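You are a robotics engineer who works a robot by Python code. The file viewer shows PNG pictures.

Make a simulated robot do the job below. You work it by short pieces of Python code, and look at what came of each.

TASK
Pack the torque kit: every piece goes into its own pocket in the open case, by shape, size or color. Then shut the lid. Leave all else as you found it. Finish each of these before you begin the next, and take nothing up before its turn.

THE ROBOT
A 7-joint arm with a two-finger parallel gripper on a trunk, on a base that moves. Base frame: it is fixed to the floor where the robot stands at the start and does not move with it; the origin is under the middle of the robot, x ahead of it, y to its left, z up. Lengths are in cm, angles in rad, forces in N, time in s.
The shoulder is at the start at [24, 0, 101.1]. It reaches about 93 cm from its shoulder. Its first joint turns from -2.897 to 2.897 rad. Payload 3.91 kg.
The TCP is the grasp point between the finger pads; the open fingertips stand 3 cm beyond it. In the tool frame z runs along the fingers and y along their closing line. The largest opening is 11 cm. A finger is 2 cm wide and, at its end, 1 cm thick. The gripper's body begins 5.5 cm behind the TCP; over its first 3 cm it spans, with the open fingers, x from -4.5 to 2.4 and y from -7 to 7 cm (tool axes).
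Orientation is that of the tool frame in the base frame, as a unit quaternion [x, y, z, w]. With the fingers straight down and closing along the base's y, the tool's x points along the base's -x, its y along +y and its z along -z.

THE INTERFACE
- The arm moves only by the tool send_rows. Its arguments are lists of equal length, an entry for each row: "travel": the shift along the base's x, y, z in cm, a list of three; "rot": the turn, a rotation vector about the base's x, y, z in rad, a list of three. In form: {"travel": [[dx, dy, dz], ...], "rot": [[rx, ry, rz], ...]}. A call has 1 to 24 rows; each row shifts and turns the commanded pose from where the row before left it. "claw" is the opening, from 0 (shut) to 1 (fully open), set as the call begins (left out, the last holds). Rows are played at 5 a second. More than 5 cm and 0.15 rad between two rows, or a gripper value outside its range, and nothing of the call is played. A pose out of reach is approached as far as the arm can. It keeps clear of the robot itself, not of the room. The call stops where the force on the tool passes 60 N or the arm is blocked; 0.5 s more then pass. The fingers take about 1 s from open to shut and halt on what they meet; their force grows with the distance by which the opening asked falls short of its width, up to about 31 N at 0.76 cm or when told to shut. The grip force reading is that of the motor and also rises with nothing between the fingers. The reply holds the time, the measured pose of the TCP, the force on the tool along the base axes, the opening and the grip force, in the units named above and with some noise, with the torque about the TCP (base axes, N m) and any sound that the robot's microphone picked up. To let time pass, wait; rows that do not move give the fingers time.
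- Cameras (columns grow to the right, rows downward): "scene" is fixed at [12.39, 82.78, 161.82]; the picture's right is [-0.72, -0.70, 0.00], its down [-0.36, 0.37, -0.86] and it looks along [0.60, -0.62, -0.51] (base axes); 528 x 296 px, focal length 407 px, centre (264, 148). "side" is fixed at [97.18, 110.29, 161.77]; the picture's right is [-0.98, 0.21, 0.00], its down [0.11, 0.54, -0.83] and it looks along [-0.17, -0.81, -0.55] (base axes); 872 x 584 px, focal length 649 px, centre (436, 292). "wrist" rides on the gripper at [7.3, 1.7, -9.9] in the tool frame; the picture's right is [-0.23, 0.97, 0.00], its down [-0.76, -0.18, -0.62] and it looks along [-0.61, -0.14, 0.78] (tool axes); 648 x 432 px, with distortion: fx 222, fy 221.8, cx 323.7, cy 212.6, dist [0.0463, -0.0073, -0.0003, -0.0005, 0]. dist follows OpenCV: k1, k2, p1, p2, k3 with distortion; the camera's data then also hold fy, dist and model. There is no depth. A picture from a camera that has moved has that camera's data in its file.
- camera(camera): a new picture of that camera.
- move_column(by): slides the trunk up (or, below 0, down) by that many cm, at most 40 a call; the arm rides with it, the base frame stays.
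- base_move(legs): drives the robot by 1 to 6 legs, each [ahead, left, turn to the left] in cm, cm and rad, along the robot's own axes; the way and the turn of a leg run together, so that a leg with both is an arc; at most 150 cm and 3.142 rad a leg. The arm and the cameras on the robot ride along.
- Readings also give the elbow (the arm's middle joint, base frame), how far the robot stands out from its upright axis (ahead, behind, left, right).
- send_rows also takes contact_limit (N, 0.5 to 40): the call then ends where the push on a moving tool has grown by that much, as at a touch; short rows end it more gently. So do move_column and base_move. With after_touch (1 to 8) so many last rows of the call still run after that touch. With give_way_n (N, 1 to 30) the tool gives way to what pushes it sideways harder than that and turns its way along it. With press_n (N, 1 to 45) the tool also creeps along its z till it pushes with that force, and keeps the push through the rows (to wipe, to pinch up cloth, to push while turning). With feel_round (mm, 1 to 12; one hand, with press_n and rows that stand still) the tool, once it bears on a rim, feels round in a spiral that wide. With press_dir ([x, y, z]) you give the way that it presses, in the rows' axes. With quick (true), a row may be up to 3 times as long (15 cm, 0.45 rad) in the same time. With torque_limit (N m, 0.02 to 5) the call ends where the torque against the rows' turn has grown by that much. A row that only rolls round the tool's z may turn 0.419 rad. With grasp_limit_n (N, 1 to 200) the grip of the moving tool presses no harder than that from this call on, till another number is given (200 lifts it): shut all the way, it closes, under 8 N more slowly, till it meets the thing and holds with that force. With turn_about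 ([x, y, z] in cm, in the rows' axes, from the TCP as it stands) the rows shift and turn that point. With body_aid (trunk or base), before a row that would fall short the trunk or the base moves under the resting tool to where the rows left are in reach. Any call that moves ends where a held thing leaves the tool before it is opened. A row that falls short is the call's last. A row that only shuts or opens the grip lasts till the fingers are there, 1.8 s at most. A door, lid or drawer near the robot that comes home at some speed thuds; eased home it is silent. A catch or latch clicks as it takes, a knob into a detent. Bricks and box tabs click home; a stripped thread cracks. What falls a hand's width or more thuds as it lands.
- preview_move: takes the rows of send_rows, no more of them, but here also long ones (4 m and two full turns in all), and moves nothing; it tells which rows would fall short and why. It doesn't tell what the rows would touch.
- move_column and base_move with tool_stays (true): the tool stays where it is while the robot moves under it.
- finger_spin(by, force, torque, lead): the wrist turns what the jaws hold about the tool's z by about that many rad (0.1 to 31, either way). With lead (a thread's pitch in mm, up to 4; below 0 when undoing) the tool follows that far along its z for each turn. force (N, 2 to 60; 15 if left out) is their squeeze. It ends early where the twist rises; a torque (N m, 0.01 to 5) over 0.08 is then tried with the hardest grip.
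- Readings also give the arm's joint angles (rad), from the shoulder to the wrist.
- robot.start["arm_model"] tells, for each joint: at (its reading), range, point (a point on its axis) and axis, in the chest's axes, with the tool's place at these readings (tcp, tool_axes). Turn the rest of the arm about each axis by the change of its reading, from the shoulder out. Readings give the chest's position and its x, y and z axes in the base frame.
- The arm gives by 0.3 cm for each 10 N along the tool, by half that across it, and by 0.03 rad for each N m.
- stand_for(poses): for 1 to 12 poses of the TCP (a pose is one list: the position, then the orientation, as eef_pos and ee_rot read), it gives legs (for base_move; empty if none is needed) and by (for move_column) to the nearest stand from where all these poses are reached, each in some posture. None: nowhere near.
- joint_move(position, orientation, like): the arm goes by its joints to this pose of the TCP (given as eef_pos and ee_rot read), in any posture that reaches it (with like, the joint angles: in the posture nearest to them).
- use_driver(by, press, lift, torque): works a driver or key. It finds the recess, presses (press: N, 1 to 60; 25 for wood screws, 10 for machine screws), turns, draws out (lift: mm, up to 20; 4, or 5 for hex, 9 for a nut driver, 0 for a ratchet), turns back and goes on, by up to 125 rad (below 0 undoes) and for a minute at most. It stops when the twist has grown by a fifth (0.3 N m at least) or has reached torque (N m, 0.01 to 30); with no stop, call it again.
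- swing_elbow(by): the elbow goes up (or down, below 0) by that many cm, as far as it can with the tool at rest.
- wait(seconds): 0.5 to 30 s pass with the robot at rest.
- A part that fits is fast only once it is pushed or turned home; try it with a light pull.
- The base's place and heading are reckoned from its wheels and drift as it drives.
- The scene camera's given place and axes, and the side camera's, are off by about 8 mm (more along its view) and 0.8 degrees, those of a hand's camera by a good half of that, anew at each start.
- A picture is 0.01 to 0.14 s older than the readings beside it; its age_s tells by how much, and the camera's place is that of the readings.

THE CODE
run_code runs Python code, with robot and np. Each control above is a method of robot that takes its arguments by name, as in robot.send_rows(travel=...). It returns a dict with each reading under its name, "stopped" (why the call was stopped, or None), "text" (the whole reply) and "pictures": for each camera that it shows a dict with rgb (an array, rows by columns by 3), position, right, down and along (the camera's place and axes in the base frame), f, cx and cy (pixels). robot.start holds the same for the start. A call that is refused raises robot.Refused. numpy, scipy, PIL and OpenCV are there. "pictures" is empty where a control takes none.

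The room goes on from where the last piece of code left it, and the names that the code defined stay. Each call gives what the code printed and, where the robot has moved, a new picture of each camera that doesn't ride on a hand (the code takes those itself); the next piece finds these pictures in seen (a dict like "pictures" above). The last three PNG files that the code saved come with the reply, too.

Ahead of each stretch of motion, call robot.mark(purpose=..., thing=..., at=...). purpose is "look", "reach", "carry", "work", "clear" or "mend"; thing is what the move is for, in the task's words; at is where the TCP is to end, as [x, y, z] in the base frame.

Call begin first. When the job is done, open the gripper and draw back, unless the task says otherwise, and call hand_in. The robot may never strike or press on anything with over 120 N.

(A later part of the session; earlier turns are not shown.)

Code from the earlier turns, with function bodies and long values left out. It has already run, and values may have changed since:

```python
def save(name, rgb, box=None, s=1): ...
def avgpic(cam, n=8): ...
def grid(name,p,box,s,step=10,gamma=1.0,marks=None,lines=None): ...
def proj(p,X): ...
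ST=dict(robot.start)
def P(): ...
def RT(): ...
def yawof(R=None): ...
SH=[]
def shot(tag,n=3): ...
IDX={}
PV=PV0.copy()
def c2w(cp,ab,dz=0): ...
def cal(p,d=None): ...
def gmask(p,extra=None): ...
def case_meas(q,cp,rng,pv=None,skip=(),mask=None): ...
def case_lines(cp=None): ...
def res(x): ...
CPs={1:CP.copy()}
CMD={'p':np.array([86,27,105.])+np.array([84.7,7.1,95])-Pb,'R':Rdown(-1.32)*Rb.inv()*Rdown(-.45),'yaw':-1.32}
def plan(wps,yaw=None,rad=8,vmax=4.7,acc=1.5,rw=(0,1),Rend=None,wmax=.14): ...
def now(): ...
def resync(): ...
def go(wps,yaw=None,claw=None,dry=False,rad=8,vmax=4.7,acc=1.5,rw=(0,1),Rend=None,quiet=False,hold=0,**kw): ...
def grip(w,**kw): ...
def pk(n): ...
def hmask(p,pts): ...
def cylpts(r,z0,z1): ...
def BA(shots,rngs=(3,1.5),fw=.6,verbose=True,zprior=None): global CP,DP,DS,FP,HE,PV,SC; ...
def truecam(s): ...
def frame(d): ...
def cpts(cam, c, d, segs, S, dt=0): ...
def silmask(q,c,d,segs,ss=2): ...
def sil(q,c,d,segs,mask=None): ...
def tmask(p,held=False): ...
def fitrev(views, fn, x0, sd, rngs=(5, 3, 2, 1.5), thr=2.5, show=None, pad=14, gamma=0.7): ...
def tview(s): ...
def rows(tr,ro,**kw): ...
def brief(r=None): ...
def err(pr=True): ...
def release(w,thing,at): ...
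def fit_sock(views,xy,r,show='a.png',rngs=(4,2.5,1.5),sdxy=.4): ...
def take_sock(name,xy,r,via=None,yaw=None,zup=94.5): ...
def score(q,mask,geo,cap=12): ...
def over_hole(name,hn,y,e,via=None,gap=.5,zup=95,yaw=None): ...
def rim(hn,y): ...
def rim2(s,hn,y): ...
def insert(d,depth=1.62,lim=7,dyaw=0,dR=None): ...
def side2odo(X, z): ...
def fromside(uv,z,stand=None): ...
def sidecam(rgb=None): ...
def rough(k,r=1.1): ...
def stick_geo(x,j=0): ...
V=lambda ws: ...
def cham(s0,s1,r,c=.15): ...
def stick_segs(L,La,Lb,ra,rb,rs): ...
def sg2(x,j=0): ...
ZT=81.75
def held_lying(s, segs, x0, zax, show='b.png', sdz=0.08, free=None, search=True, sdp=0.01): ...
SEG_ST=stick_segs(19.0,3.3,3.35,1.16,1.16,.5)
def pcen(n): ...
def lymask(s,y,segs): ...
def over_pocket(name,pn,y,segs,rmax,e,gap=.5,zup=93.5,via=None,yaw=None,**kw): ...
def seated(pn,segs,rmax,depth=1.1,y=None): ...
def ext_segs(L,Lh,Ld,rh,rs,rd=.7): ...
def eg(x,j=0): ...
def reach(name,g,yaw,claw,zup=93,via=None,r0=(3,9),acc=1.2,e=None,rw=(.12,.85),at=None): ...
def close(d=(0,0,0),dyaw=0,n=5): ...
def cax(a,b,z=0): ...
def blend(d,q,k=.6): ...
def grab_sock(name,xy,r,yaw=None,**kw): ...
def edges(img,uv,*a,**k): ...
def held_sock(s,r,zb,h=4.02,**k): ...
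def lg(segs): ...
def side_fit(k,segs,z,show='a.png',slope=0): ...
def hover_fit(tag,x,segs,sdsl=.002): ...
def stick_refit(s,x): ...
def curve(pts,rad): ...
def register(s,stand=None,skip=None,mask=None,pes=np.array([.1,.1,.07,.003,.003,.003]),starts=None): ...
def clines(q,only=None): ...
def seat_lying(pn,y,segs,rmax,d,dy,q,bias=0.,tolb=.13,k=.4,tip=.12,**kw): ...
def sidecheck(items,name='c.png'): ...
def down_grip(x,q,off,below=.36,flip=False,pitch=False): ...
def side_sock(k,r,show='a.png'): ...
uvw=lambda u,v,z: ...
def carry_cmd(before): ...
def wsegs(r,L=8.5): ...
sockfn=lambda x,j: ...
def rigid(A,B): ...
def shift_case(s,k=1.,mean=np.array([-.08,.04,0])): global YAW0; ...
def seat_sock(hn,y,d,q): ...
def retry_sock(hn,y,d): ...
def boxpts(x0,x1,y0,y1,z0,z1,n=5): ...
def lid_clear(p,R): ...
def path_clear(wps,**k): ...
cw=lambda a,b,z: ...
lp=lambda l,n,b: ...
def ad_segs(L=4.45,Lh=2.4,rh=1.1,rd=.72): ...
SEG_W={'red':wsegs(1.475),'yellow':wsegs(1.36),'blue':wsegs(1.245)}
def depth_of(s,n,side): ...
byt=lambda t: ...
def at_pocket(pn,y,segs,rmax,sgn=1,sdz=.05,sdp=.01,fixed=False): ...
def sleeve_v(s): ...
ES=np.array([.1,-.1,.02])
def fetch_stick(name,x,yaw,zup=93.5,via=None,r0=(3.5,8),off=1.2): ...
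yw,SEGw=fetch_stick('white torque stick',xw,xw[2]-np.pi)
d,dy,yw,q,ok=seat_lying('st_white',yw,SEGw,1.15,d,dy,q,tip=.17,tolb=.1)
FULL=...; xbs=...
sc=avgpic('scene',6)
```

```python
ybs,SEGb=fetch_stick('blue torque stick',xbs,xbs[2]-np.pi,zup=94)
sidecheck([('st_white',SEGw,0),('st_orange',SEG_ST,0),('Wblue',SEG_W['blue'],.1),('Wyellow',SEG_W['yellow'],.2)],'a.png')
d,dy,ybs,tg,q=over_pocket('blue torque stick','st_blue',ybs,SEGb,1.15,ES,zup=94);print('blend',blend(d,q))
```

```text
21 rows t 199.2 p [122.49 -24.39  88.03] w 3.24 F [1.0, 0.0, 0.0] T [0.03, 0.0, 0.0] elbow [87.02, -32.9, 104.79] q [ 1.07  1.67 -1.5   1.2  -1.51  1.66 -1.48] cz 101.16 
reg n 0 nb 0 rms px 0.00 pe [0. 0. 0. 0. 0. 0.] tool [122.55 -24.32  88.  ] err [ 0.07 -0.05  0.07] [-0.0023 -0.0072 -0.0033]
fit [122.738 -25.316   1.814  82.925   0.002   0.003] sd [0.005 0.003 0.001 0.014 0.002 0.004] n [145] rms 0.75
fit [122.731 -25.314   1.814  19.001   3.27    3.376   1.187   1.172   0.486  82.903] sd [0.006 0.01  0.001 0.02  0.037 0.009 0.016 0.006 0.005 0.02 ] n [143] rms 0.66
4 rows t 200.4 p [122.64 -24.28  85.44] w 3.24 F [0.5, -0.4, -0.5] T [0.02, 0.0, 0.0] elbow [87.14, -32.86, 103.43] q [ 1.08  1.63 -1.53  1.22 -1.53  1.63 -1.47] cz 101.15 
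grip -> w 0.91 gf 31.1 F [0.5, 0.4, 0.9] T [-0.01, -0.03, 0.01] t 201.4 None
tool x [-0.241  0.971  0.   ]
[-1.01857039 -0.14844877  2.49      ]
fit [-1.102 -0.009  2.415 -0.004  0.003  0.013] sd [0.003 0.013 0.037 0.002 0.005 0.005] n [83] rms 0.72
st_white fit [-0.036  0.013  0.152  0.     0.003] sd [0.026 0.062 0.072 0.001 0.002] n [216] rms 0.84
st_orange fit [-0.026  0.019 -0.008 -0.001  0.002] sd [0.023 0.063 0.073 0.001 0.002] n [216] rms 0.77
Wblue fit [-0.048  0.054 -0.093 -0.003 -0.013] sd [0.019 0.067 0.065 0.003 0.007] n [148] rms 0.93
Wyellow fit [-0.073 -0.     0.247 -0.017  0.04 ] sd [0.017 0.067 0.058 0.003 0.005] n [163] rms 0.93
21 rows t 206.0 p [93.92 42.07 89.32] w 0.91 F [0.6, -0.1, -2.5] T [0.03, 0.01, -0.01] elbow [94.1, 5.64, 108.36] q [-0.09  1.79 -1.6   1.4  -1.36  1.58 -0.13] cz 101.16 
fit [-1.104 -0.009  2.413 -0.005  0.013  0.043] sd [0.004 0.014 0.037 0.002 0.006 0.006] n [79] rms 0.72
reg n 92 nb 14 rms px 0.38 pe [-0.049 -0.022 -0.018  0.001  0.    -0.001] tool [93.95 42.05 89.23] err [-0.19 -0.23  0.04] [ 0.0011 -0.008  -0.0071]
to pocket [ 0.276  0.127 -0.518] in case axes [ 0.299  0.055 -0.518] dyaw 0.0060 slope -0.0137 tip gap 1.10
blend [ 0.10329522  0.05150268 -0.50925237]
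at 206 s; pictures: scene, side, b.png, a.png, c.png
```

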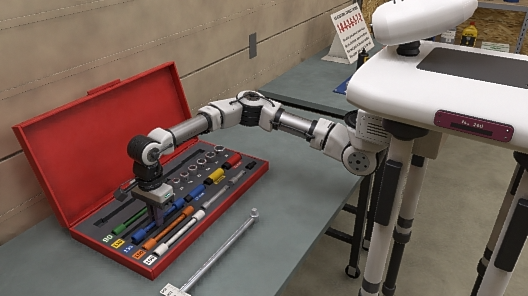

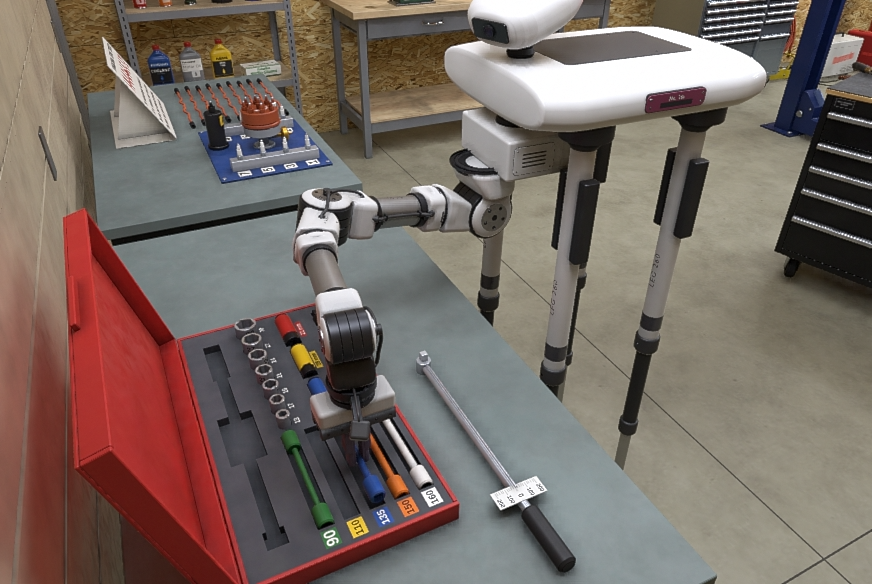

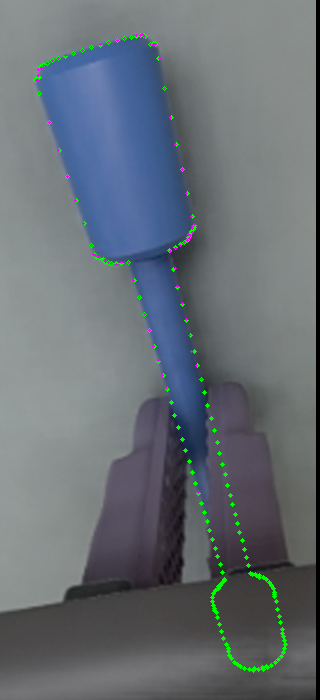

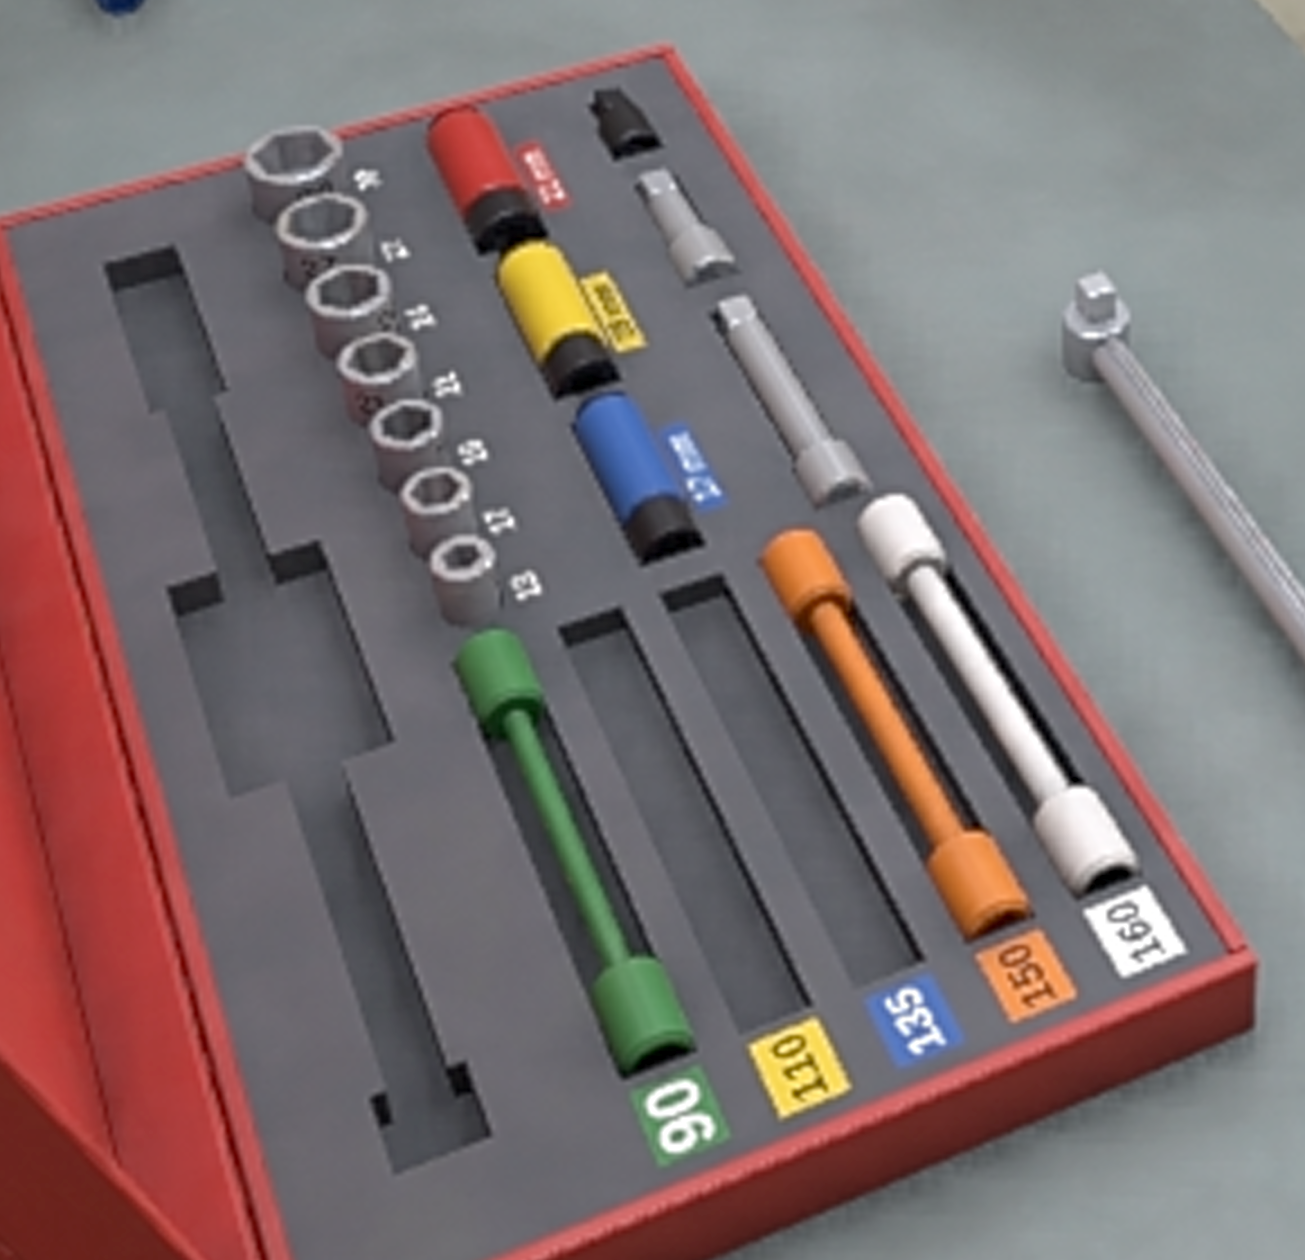

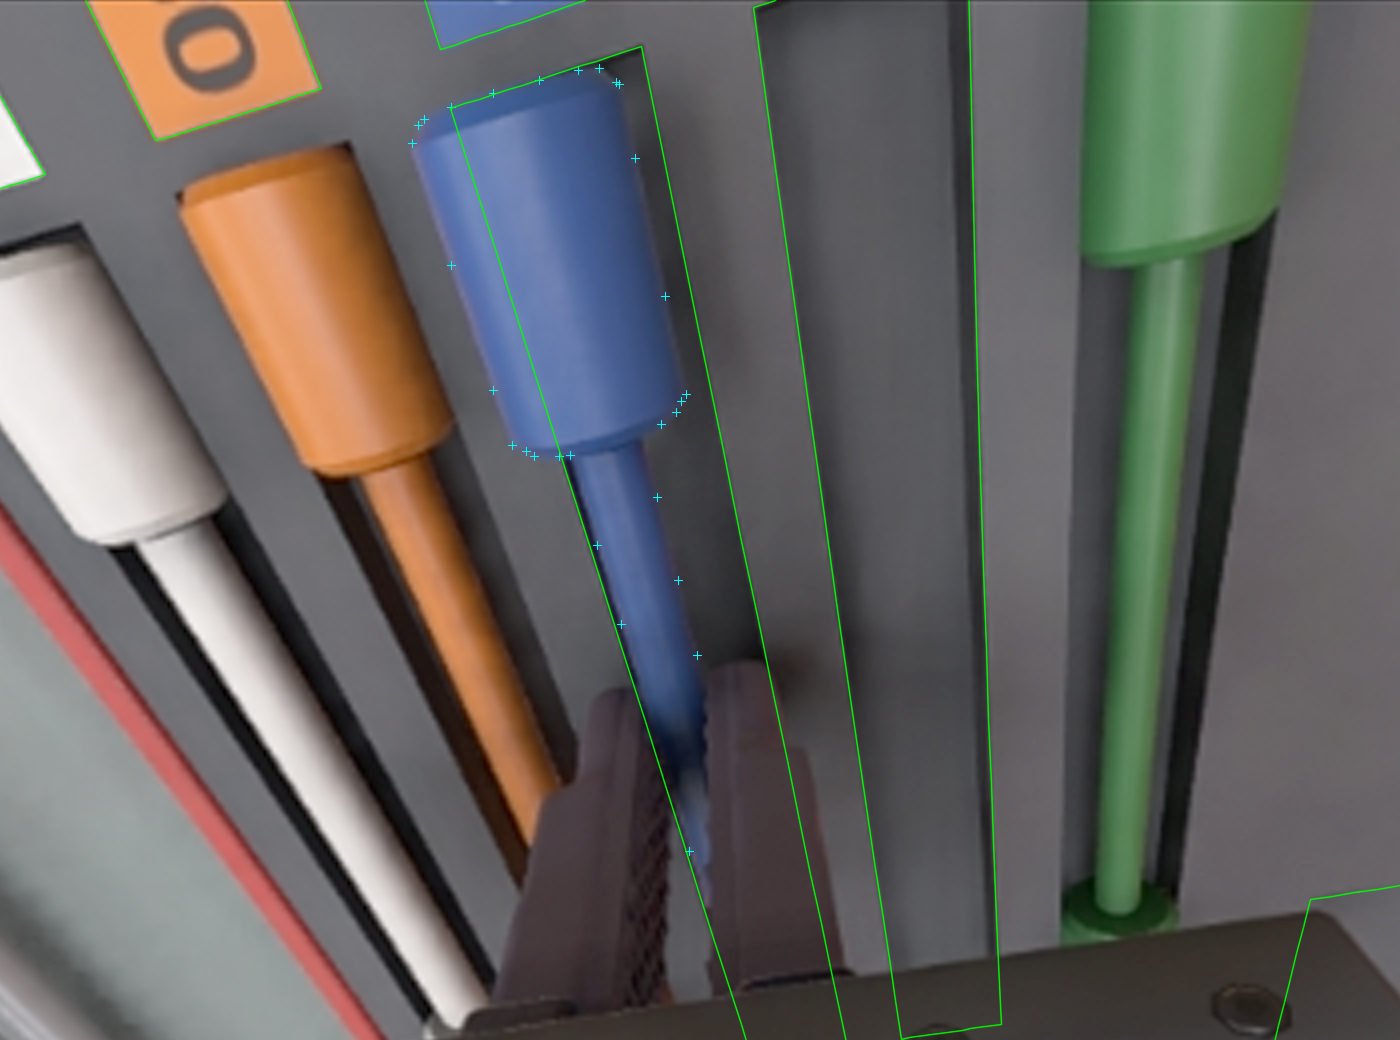

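```python
d,dy,ybs,q,ok=seat_lying('st_blue',ybs,SEGb,1.15,d,dy,q,tip=.2,tolb=.09);print(ok)
if ok:
    release(2.4,'blue torque stick',CMD['p']+[0,0,5]);FULL+=['st_blue']
    s=shot('blue rel',3);grid('b.png',s,(200,0,420,260),4,step=0,gamma=.7)
    xys=side_fit('yellowS',SEG_ST,ZT+1.15,show='a.png')
```

```text
t 206.8 p [94.39 42.26 88.77] w 0.91 F [1.0, 0.0, -2.6] T [0.02, 0.01, -0.03] elbow [94.23, 6.18, 108.32] q [-0.1   1.78 -1.61  1.38 -1.36  1.58 -0.15] cz 101.16 
fit [-1.101 -0.017  2.379 -0.004  0.011  0.035] sd [0.004 0.014 0.037 0.002 0.006 0.006] n [80] rms 0.79
reg n 90 nb 14 rms px 0.38 pe [-0.12  -0.141  0.071  0.    -0.002 -0.001] tool [94.29 42.23 88.8 ] err [-0.   -0.12  0.  ] [ 0.0009 -0.0052 -0.0044]
to pocket [-0.066 -0.055 -0.122] in case axes [-0.078 -0.037 -0.122] dyaw -0.0016 slope -0.0110 tip gap 0.67
t 208.0 p [94.32 42.23 88.43] w 0.91 F [-0.2, 0.2, -2.0] T [0.04, -0.01, -0.01] elbow [94.56, 6.05, 108.33] q [-0.1   1.77 -1.61  1.39 -1.37  1.57 -0.14] cz 101.16 
fit [-1.1   -0.006  2.37  -0.005  0.009  0.032] sd [0.004 0.012 0.036 0.002 0.005 0.004] n [84] rms 0.75
reg n 89 nb 14 rms px 0.41 pe [ 0.065  0.066 -0.033 -0.001 -0.002 -0.002] tool [94.23 42.23 88.32] err [ 0.03 -0.07 -0.  ] [ 0.0017 -0.0062 -0.0026]
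to pocket [-0.02  -0.056  0.347] in case axes [-0.033 -0.05   0.347] dyaw -0.0029 slope -0.0093 tip gap 0.19
True
grip -> w 2.41 gf 0.0 F [0.7, 0.7, 0.0] T [0.01, -0.02, 0.03] t 209.0 None
fit [ 87.818 -43.63   -2.915  82.9    -0.      0.039] sd [0.012 0.021 0.003 0.001 0.001 0.009] n [245] rms 0.84
at 209 s; pictures: scene, side, c.png, b.png, a.png
```

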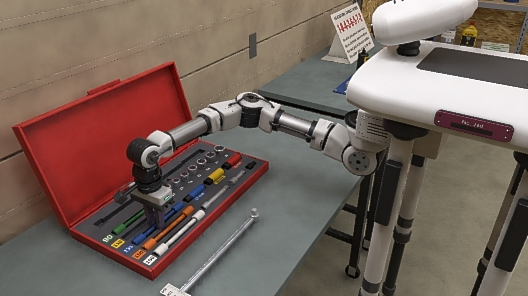

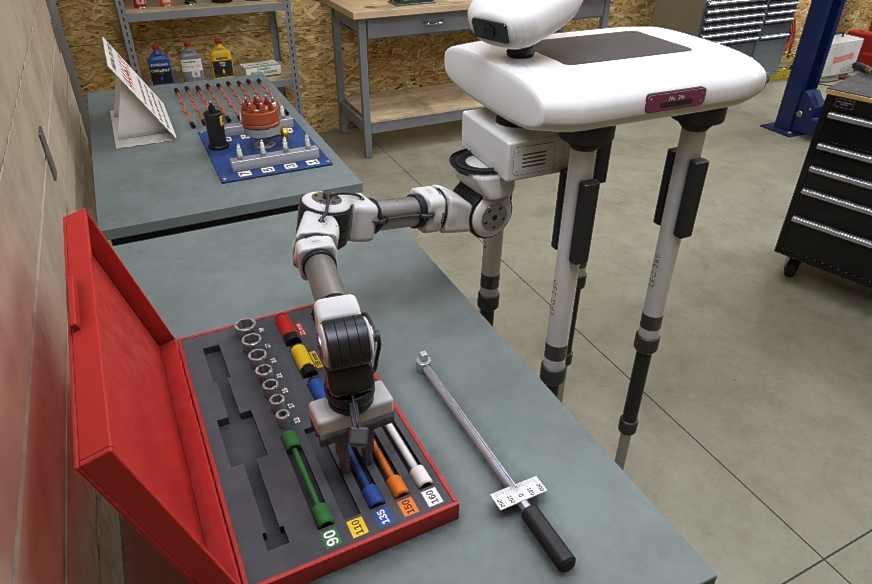

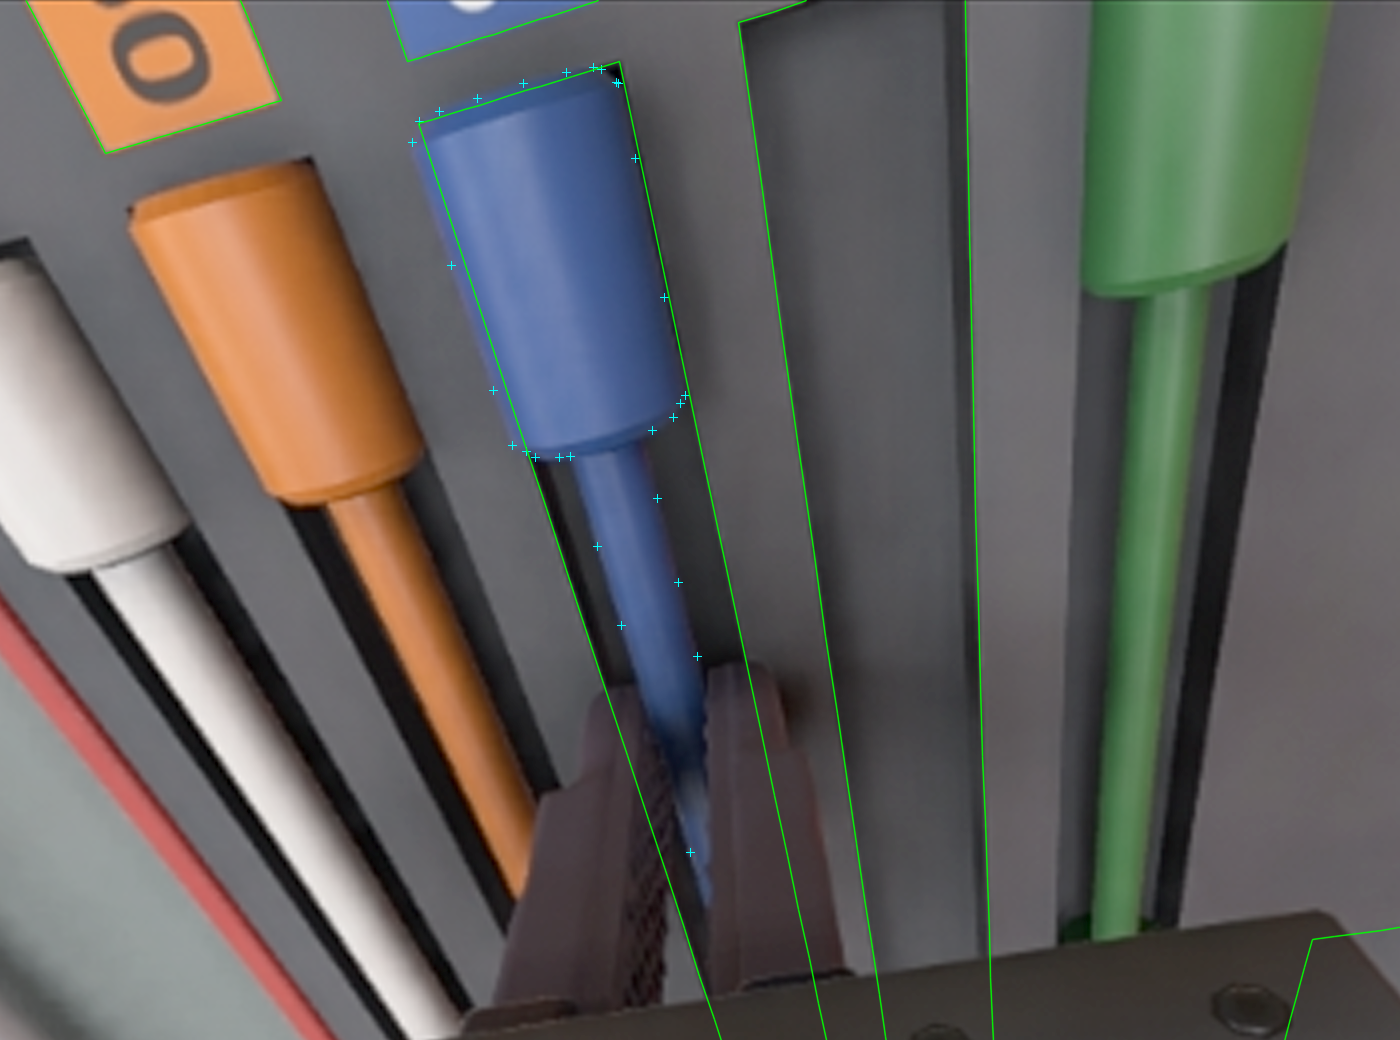

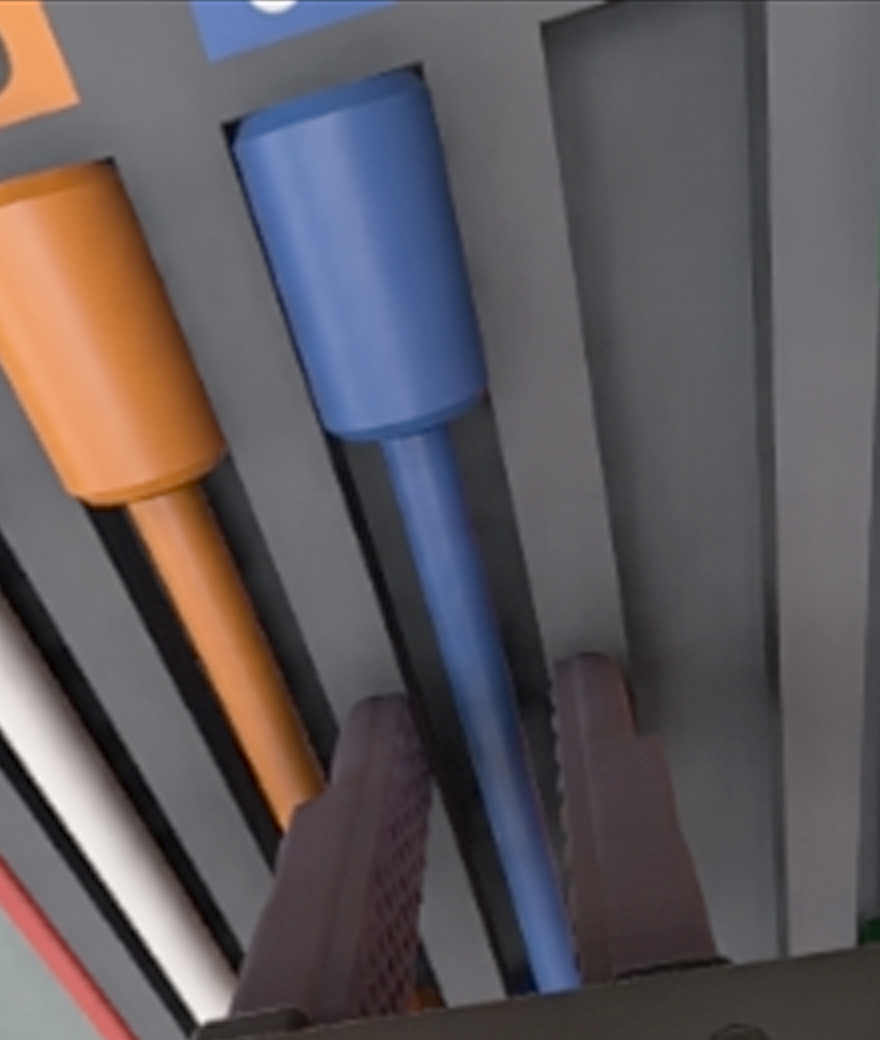

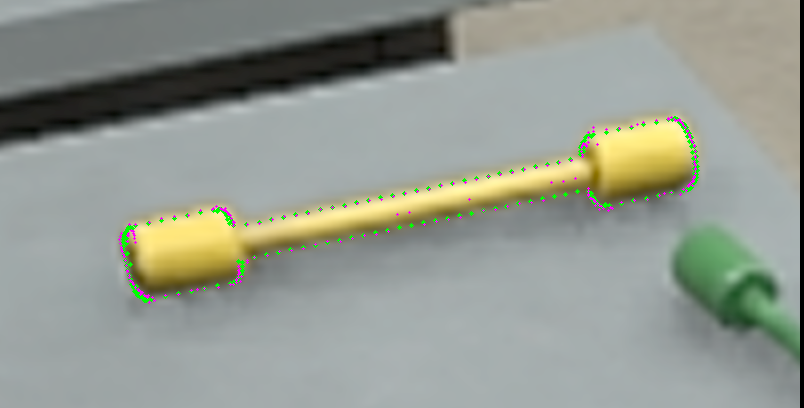

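```python
xys[2]+=np.pi
yys,SEGy=fetch_stick('yellow torque stick',xys,xys[2]-np.pi,zup=93,via=[(100,-8,93)])
sidecheck([('st_blue',SEGb,0)],'a.png')
d,dy,yys,tg,q=over_pocket('yellow torque stick','st_yellow',yys,SEGy,1.15,np.array([0,-.13,0]),zup=94,via=[(101,-8,94)]);print('blend',blend(d,q))
```

```text
24 rows t 214.6 p [ 89.57 -42.09  91.42] w 3.21 F [0.3, 0.2, 0.8] T [0.02, -0.02, 0.02] elbow [54.9, -43.09, 100.7] q [ 2.05  1.54 -1.25  1.97 -1.48  1.88 -0.09] cz 101.01 
   | ["out of reach, approached as far as the arm can: row 22 (row 22: the arm would meet the robot's body; short by 1.0 cm and 0.0 rad)"]
reg n 0 nb 0 rms px 0.00 pe [0. 0. 0. 0. 0. 0.] tool [ 89.7  -42.14  91.39] err [0.81 1.08 3.46] [ 0.0015 -0.0033 -0.0096]
fit [ 87.828 -43.467   0.223  82.908   0.003  -0.024] sd [0.004 0.006 0.001 0.017 0.002 0.006] n [146] rms 0.98
fit [ 87.834 -43.459   0.226  18.996   3.336   3.366   1.167   1.181   0.436  82.898] sd [0.01  0.007 0.001 0.019 0.036 0.009 0.016 0.006 0.006 0.02 ] n [145] rms 0.64
6 rows t 216.3 p [ 89.23 -42.6   87.15] w 3.21 F [0.1, -0.3, 0.4] T [-0.01, -0.01, -0.02] elbow [55.53, -42.34, 94.62] q [ 2.04  1.35 -1.25  2.   -1.65  1.95 -0.12] cz 101.26 
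grip -> w 0.0 gf 22.7 F [0.4, -0.5, -1.0] T [0.01, 0.0, 0.0] t 217.0 None
tool x [0.975 0.224 0.   ]
[-1.56219176  0.52235988  4.18      ]
fit [-1.666  0.012  4.315  0.007 -0.001 -0.035] sd [0.003 0.03  0.05  0.004 0.003 0.017] n [70] rms 1.10
Traceback (most recent call last):
  File "code85", line 3, in <module>
    yys,SEGy=fetch_stick('yellow torque stick',xys,xys[2]-np.pi,zup=93,via=[(100,-8,93)])
             ~~~~~~~~~~~^^^^^^^^^^^^^^^^^^^^^^^^^^^^^^^^^^^^^^^^^^^^^^^^^^^^^^^^^^^^^^^^^
  File "code79", line 8, in fetch_stick
    assert .65<ST['gripper_width']<1.2
           ^^^^^^^^^^^^^^^^^^^^^^^^^^^
AssertionError
at 217 s; pictures: scene, side, a.png, b.png
```

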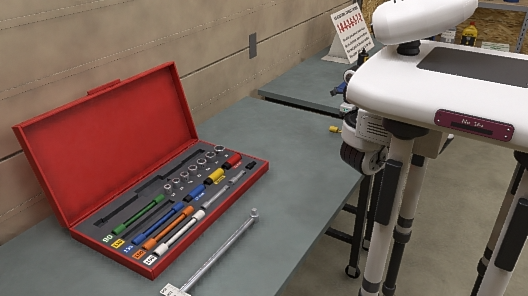

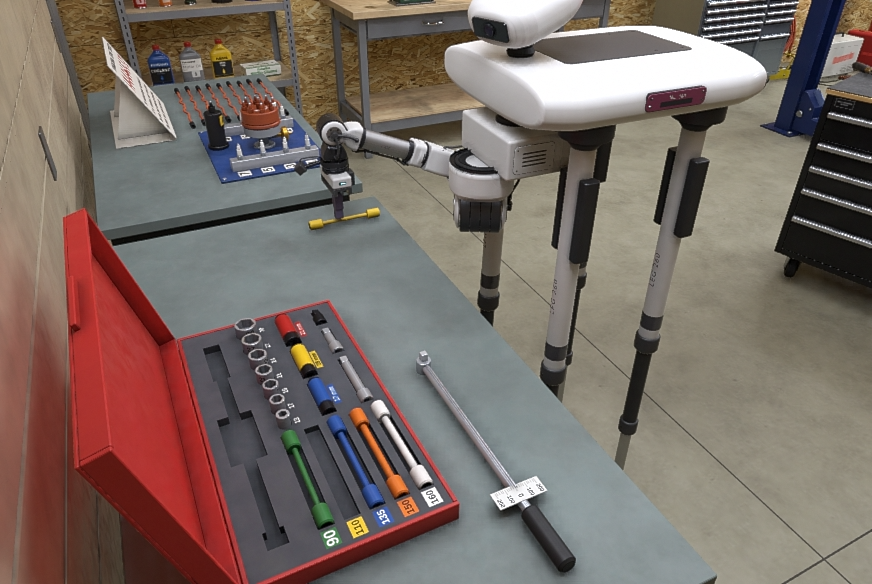

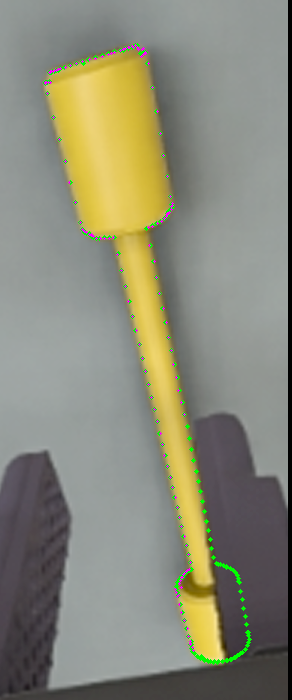

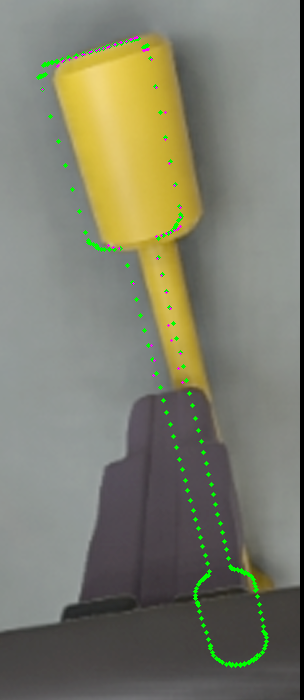

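```python
import inspect
print(P(), CMD)
print({k:v for k,v in ST.items() if k not in ('pictures','text')} if isinstance(ST,dict) else ST)
```

```text
[ 89.24 -42.6   87.14] {'p': array([ 88.55013732, -43.6783712 ,  83.84682169]), 'R': Rotation.from_matrix(array([[ 0.97464127,  0.2237731 ,  0.        ],
                            [ 0.2237731 , -0.97464127,  0.        ],
                            [ 0.        ,  0.        , -1.        ]])), 'yaw': np.float64(-2.915908625727122)}
{'stopped': None, 'time': 217.0, 'eef_pos': [89.24, -42.6, 87.14], 'ee_rot': [0.994, 0.109, 0.001, 0.0], 'force': [0.4, -0.5, -1.0], 'ft_torque': [0.01, 0.0, 0.0], 'gripper_width': 0.0, 'gripper_force': 22.7, 'joint angles': [2.04, 1.351, -1.25, 1.998, -1.649, 1.948, -0.115], 'elbow': [55.53, -42.34, 94.62], 'trunk travel left (down, up)': [-52.7, 15.6], 'robot x, y, heading': [38.66, -11.88, 0.193], 'stands out': [54.1, 34.0, 34.0, 45.4], 'chest position': [51.98, -9.44, 101.23], 'chest axes': [[0.9805, 0.1965, 0.0], [-0.1965, 0.9805, 0.0], [0.0, 0.0, 1.0]], 'arm_model': {'at': [-0.3646, 2.12983, -0.88314, 1.76645, -0.80896, 2.00922, -0.62797], 'range': [[-2.86234, 2.86234], [-1.15192, 2.16421], [-2.56563, 2.56563], [0.03491, 2.56563], [-2.86234, 2.86234], [-2.00713, 2.00713], [-3.00197, 3.00197]], 'point': [[10.0, 0.0, 10.0], [10.0, 0.0, 0.0], [18.55, 3.26, 5.73], [36.43, 13.0, 20.99], [30.33, 20.59, 28.09], [12.39, 33.61, 38.49], [12.39, 33.61, 31.49]], 'axis': [[0.0, 0.0, -1.0], [0.3565, -0.9343, 0.0], [0.7921, 0.3023, 0.5303], [-0.1566, -0.7391, 0.6552], [-0.7327, 0.5318, 0.4247], [-0.5873, -0.8093, 0.0002], [-0.0003, 0.0, -1.0]], 'slides': [False, False, False, False, False, False, False], 'tcp': [12.39, 33.61, 17.99], 'tool_axes': [[-1.0, -0.0003, 0.0003], [-0.0003, 1.0, 0.0], [-0.0003,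 0.0, -1.0]]}, "joints allow a turn about the tool's z of": [3.142, -0.873], 'mean force': [-0.07, -0.17, 0.04], 'stopped in row 8': "the force on the tool changed by as much as was asked; the commanded pose now lies on the row's line, as far along as the tool got", 'stopped in row 4': "the force on the tool changed by as much as was asked; the commanded pose now lies on the row's line, as far along as the tool got", 'out of reach, approached as far as the arm can': "row 22 (row 22: the arm would meet the robot's body; short by 1.0 cm and 0.0 rad)"}
at 217 s; pictures: none, as the robot has not moved
```

```python
CMD['p']=P()-ES
for off in (1.2,1.6,2.0,2.5):
    g=np.array([87.834,-43.459,85.58])+off*np.array([np.cos(.226),np.sin(.226),0])
    d=g-P();print(off,g.round(2),d.round(2),robot.preview_move(travel=[list(map(float,d/2))]*2,rot=[[0,0,0]]*2)['text'])
s=shot('ystick again',3);save(s['rgb'] if 'rgb' in s else s,'w.png') if False else None
print(s.keys())
```

```text
1.2 [ 89.   -43.19  85.58] [-0.24 -0.59 -1.56] every row is in reach
1.6 [ 89.39 -43.1   85.58] [ 0.15 -0.5  -1.56] every row is in reach
2.0 [ 89.78 -43.01  85.58] [ 0.54 -0.41 -1.56] every row is in reach
2.5 [ 90.27 -42.9   85.58] [ 1.03 -0.3  -1.56] every row is in reach
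dict_keys(['position', 'right', 'down', 'along', 'f', 'cx', 'cy', 'fy', 'dist', 'model', 'age_s', 'rgb', 'P', 'R', 'w', 'tag'])
at 217 s; pictures: scene, side
```

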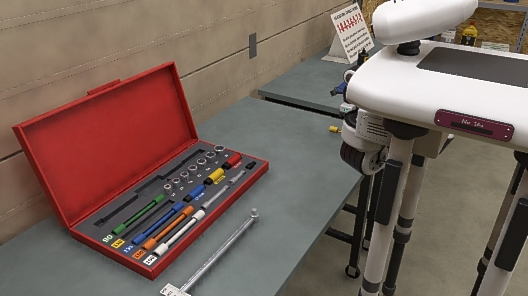

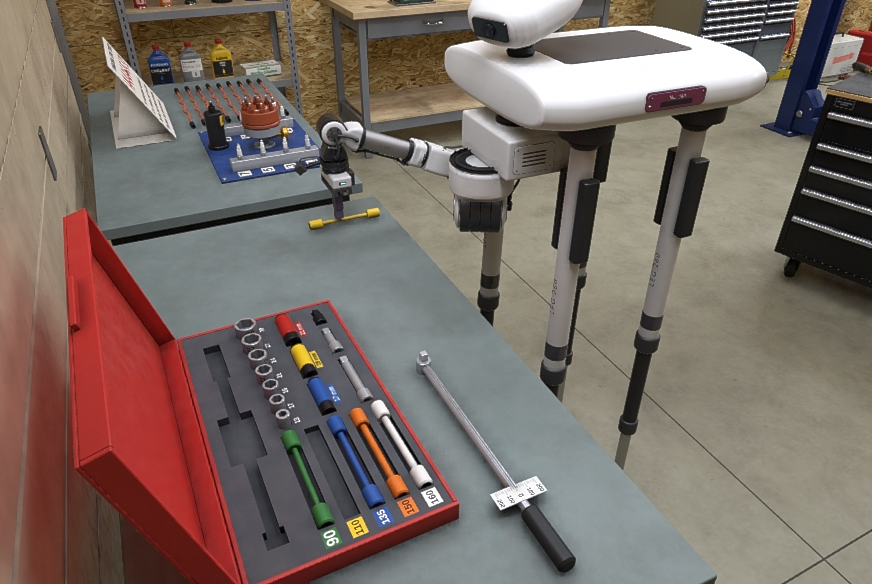

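```python
robot.mark(purpose='mend',thing='yellow torque stick',at=[89.1,-43.2,85.6])
grip(3.2);print(P(),RT().as_rotvec() if hasattr(RT(),'as_rotvec') else RT())
CMD['p']=P()-ES
x,q=hover_fit('yellow hover2',np.array([87.834,-43.459,.226,ZT+1.15,0,0]),SEG_ST);x,SEGy=stick_refit(SH[-1],x);print(x,SEGy)
print(yawof(RT()),CMD['yaw'])
```

```text
grip -> w 3.19 gf 0.0 F [-0.2, -0.5, -0.2] T [0.03, -0.04, 0.01] t 218.0 None
[ 89.24 -42.6   87.13] [3.12287114 0.34244764 0.00314172]
reg n 0 nb 0 rms px 0.00 pe [0. 0. 0. 0. 0. 0.] tool [ 89.25 -42.62  87.06] err [ 0.11 -0.12 -0.05] [ 0.001  -0.0021 -0.0074]
fit [ 87.736 -43.488   0.226  82.925   0.007  -0.033] sd [0.003 0.005 0.001 0.017 0.002 0.004] n [145] rms 1.16
fit [ 87.734 -43.487   0.226  18.998   3.356   3.379   1.167   1.2     0.449  82.901] sd [0.01  0.005 0.001 0.02  0.049 0.008 0.028 0.005 0.004 0.02 ] n [147] rms 0.69
[ 87.73419925 -43.48681706   0.22644548  82.9          0.           0.        ] [(-9.35, -6.3500000000000005, 1.16), (-9.5, -6.2, 1.01), (-6.2, np.float64(6.120589689073897), np.float64(0.42907640723451074)), (np.float64(6.270589689073898), 9.35, 1.16), (np.float64(6.120589689073897), 9.5, 1.01)]
-2.9231493343411716 -2.915908625727122
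at 218 s; pictures: scene, side, a.png
```

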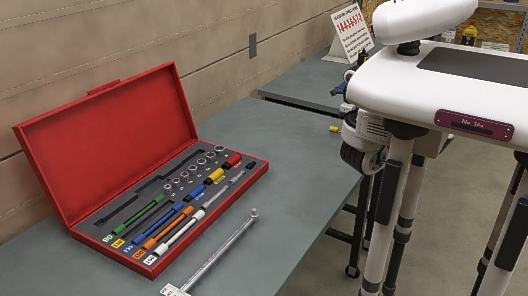

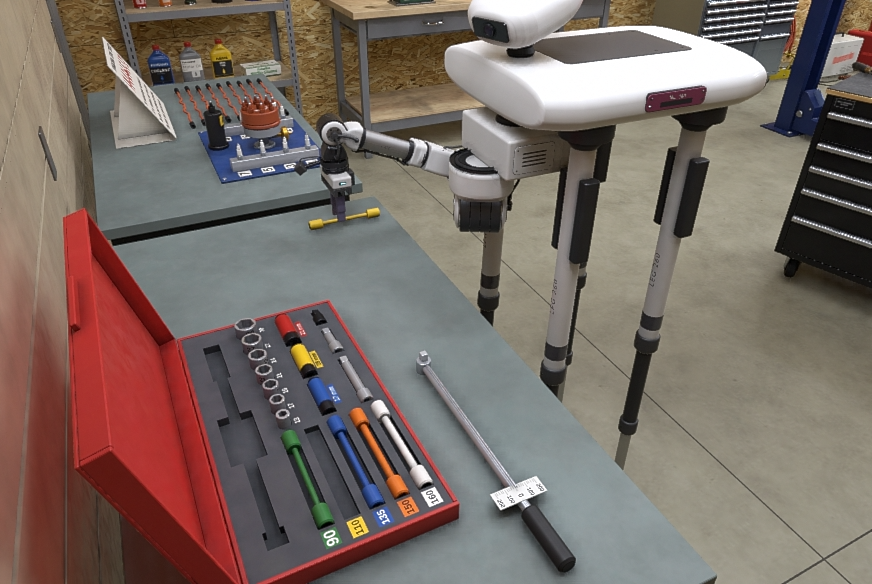

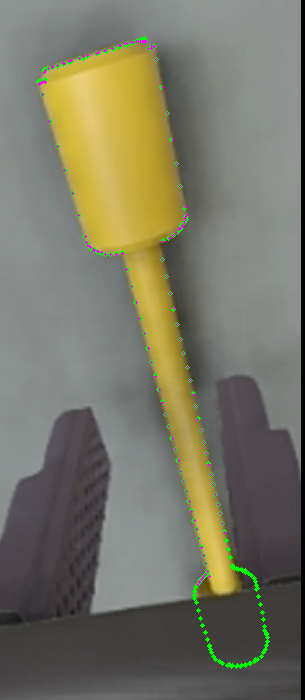

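```python
_rows0=rows
def rows(tr,ro,**kw):
    r=_rows0(tr,ro,**kw)
    if 'out of reach' in r['text']:
        print('!!! FELL SHORT',r['text'][-300:]);CMD['p']=P()-ES;raise RuntimeError('fell short')
    return r
c_=down_grip(x,q,1.3,below=.3);print(c_)
sh=shot('yellow held',3);y=held_lying(sh,SEGy,[c_[0],-.02,c_[2],0,0,0],None,sdp=.006);print(y,ST['gripper_width'])
```

```text
4 rows t 219.1 p [ 89.06 -43.33  85.62] w 3.19 F [-0.5, 0.4, -0.8] T [0.02, 0.02, 0.0] elbow [55.17, -42.12, 92.64] q [ 2.05  1.31 -1.25  1.99 -1.7   1.96 -0.15] cz 101.17 
grip -> w 0.83 gf 31.4 F [0.3, -0.3, -0.6] T [-0.01, -0.02, 0.05] t 220.1 None
tool x [0.974 0.225 0.   ]
[-1.3196621  -0.13285891  2.66      ]
fit [-1.237 -0.013  2.622 -0.003  0.001  0.031] sd [0.004 0.012 0.036 0.002 0.005 0.004] n [82] rms 0.75
[-1.2373129  -0.01334699  2.62227019 -0.00320816  0.0005752   0.03076474] 0.83
at 220 s; pictures: scene, side, b.png
```

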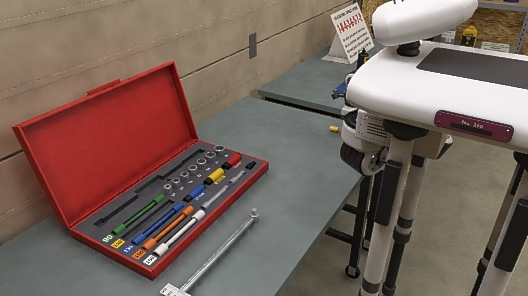

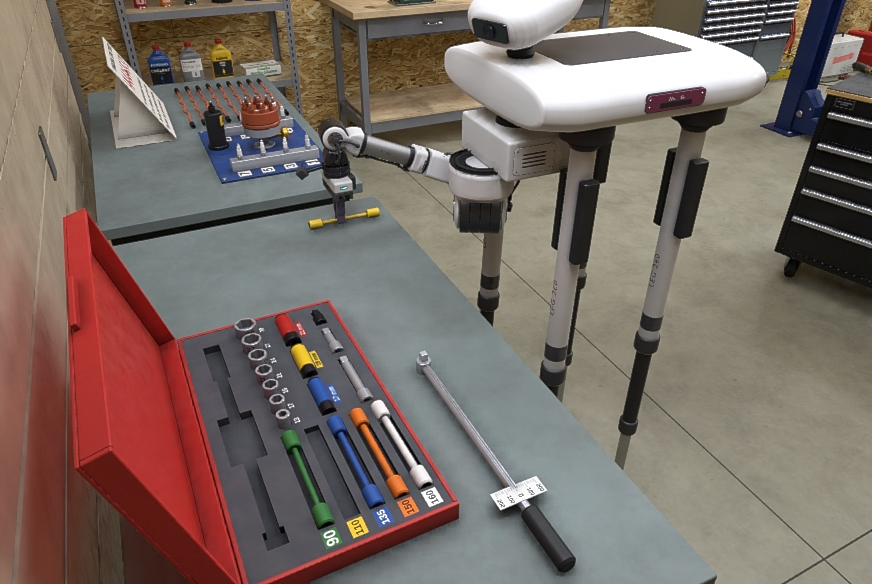

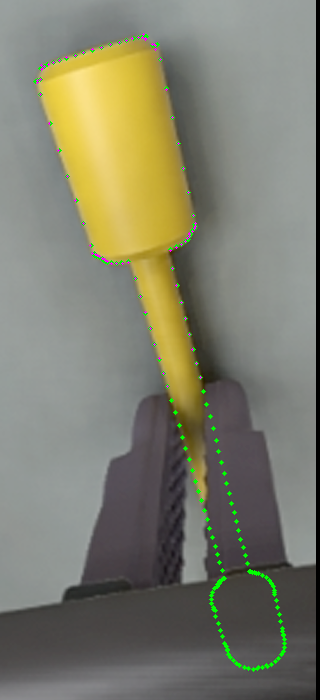

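```python
d,dy,y,tg,q=over_pocket('yellow torque stick','st_yellow',y,SEGy,1.15,np.array([0,-.13,0]),zup=94,via=[(101,-8,94)])
```

```text
25 rows t 225.9 p [98.14 43.28 89.58] w 0.83 F [0.1, 0.5, -2.1] T [0.04, 0.04, -0.02] elbow [93.7, 7.41, 108.55] q [-0.14  1.79 -1.63  1.22 -1.35  1.59 -0.26] cz 101.15 
fit [-1.239 -0.027  2.595 -0.002  0.007  0.037] sd [0.004 0.012 0.035 0.002 0.005 0.004] n [80] rms 0.65
reg n 73 nb 22 rms px 0.40 pe [-0.062  0.059  0.031 -0.001  0.001 -0.001] tool [97.99 43.27 89.44] err [ 0.1  -0.11  0.02] [-0.0017 -0.0048 -0.0097]
to pocket [-0.087 -0.008 -0.55 ] in case axes [-0.086  0.014 -0.55 ] dyaw 0.0108 slope -0.0101 tip gap 1.31
at 226 s; pictures: scene, side, c.png
```

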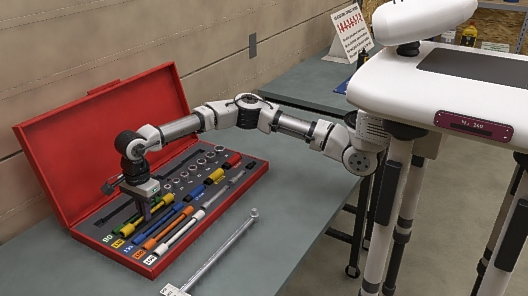

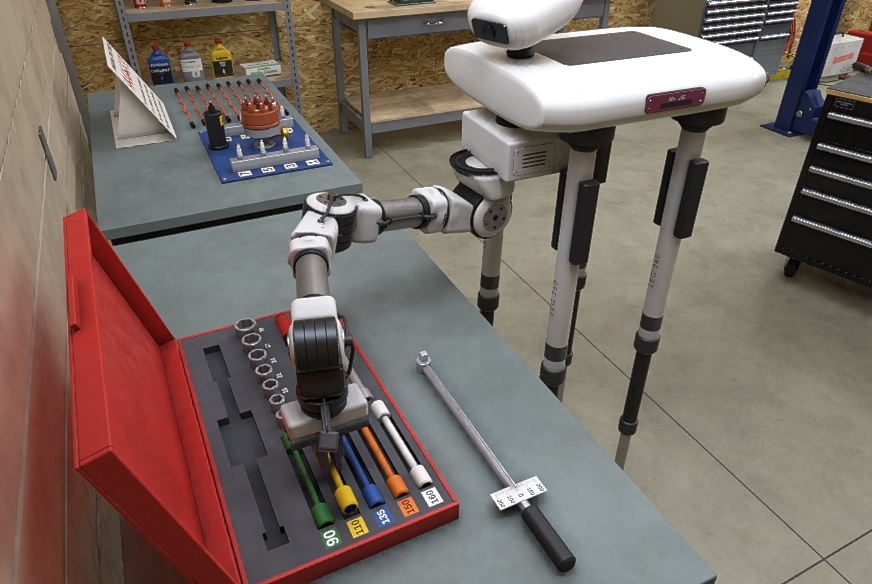

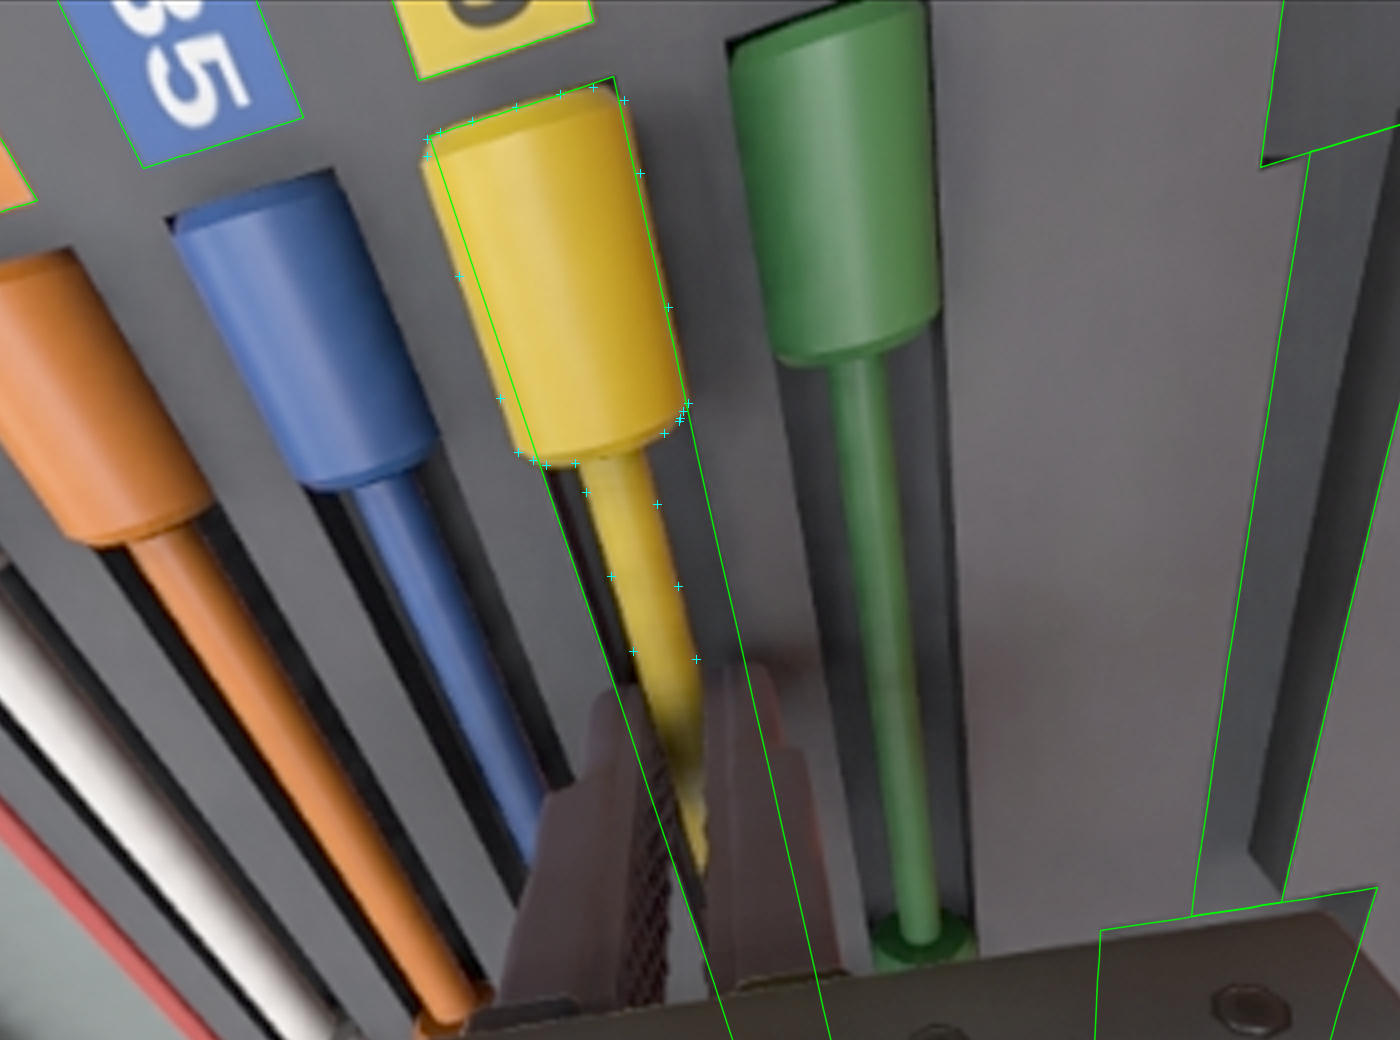

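```python
d,dy,y,q,ok=seat_lying('st_yellow',y,SEGy,1.15,d,dy,q,tip=.2,tolb=.09);print(ok)
if ok:
    release(2.4,'yellow torque stick',P());FULL+=['st_yellow']
    s=shot('yellow in',3);q=register(s);grid('d.png',q,(100,0,560,300),3,step=0,gamma=.7,lines=clines(q))
```

```text
t 227.3 p [97.72 43.39 88.34] w 0.83 F [0.1, 0.1, -0.6] T [0.03, 0.0, 0.02] elbow [94.26, 7.24, 108.03] q [-0.14  1.77 -1.64  1.24 -1.36  1.57 -0.26] cz 101.16 
fit [-1.239 -0.021  2.573 -0.003  0.011  0.037] sd [0.004 0.012 0.035 0.002 0.005 0.004] n [82] rms 0.69
reg n 68 nb 20 rms px 0.45 pe [-0.135 -0.008  0.103 -0.002 -0.003 -0.   ] tool [97.71 43.31 88.32] err [-0.09 -0.06  0.01] [-0.0002 -0.0057 -0.0084]
to pocket [ 0.169 -0.054  0.549] in case axes [ 0.151 -0.094  0.549] dyaw 0.0014 slope -0.0124 tip gap 0.19
False
at 227 s; pictures: scene, side, c.png
```

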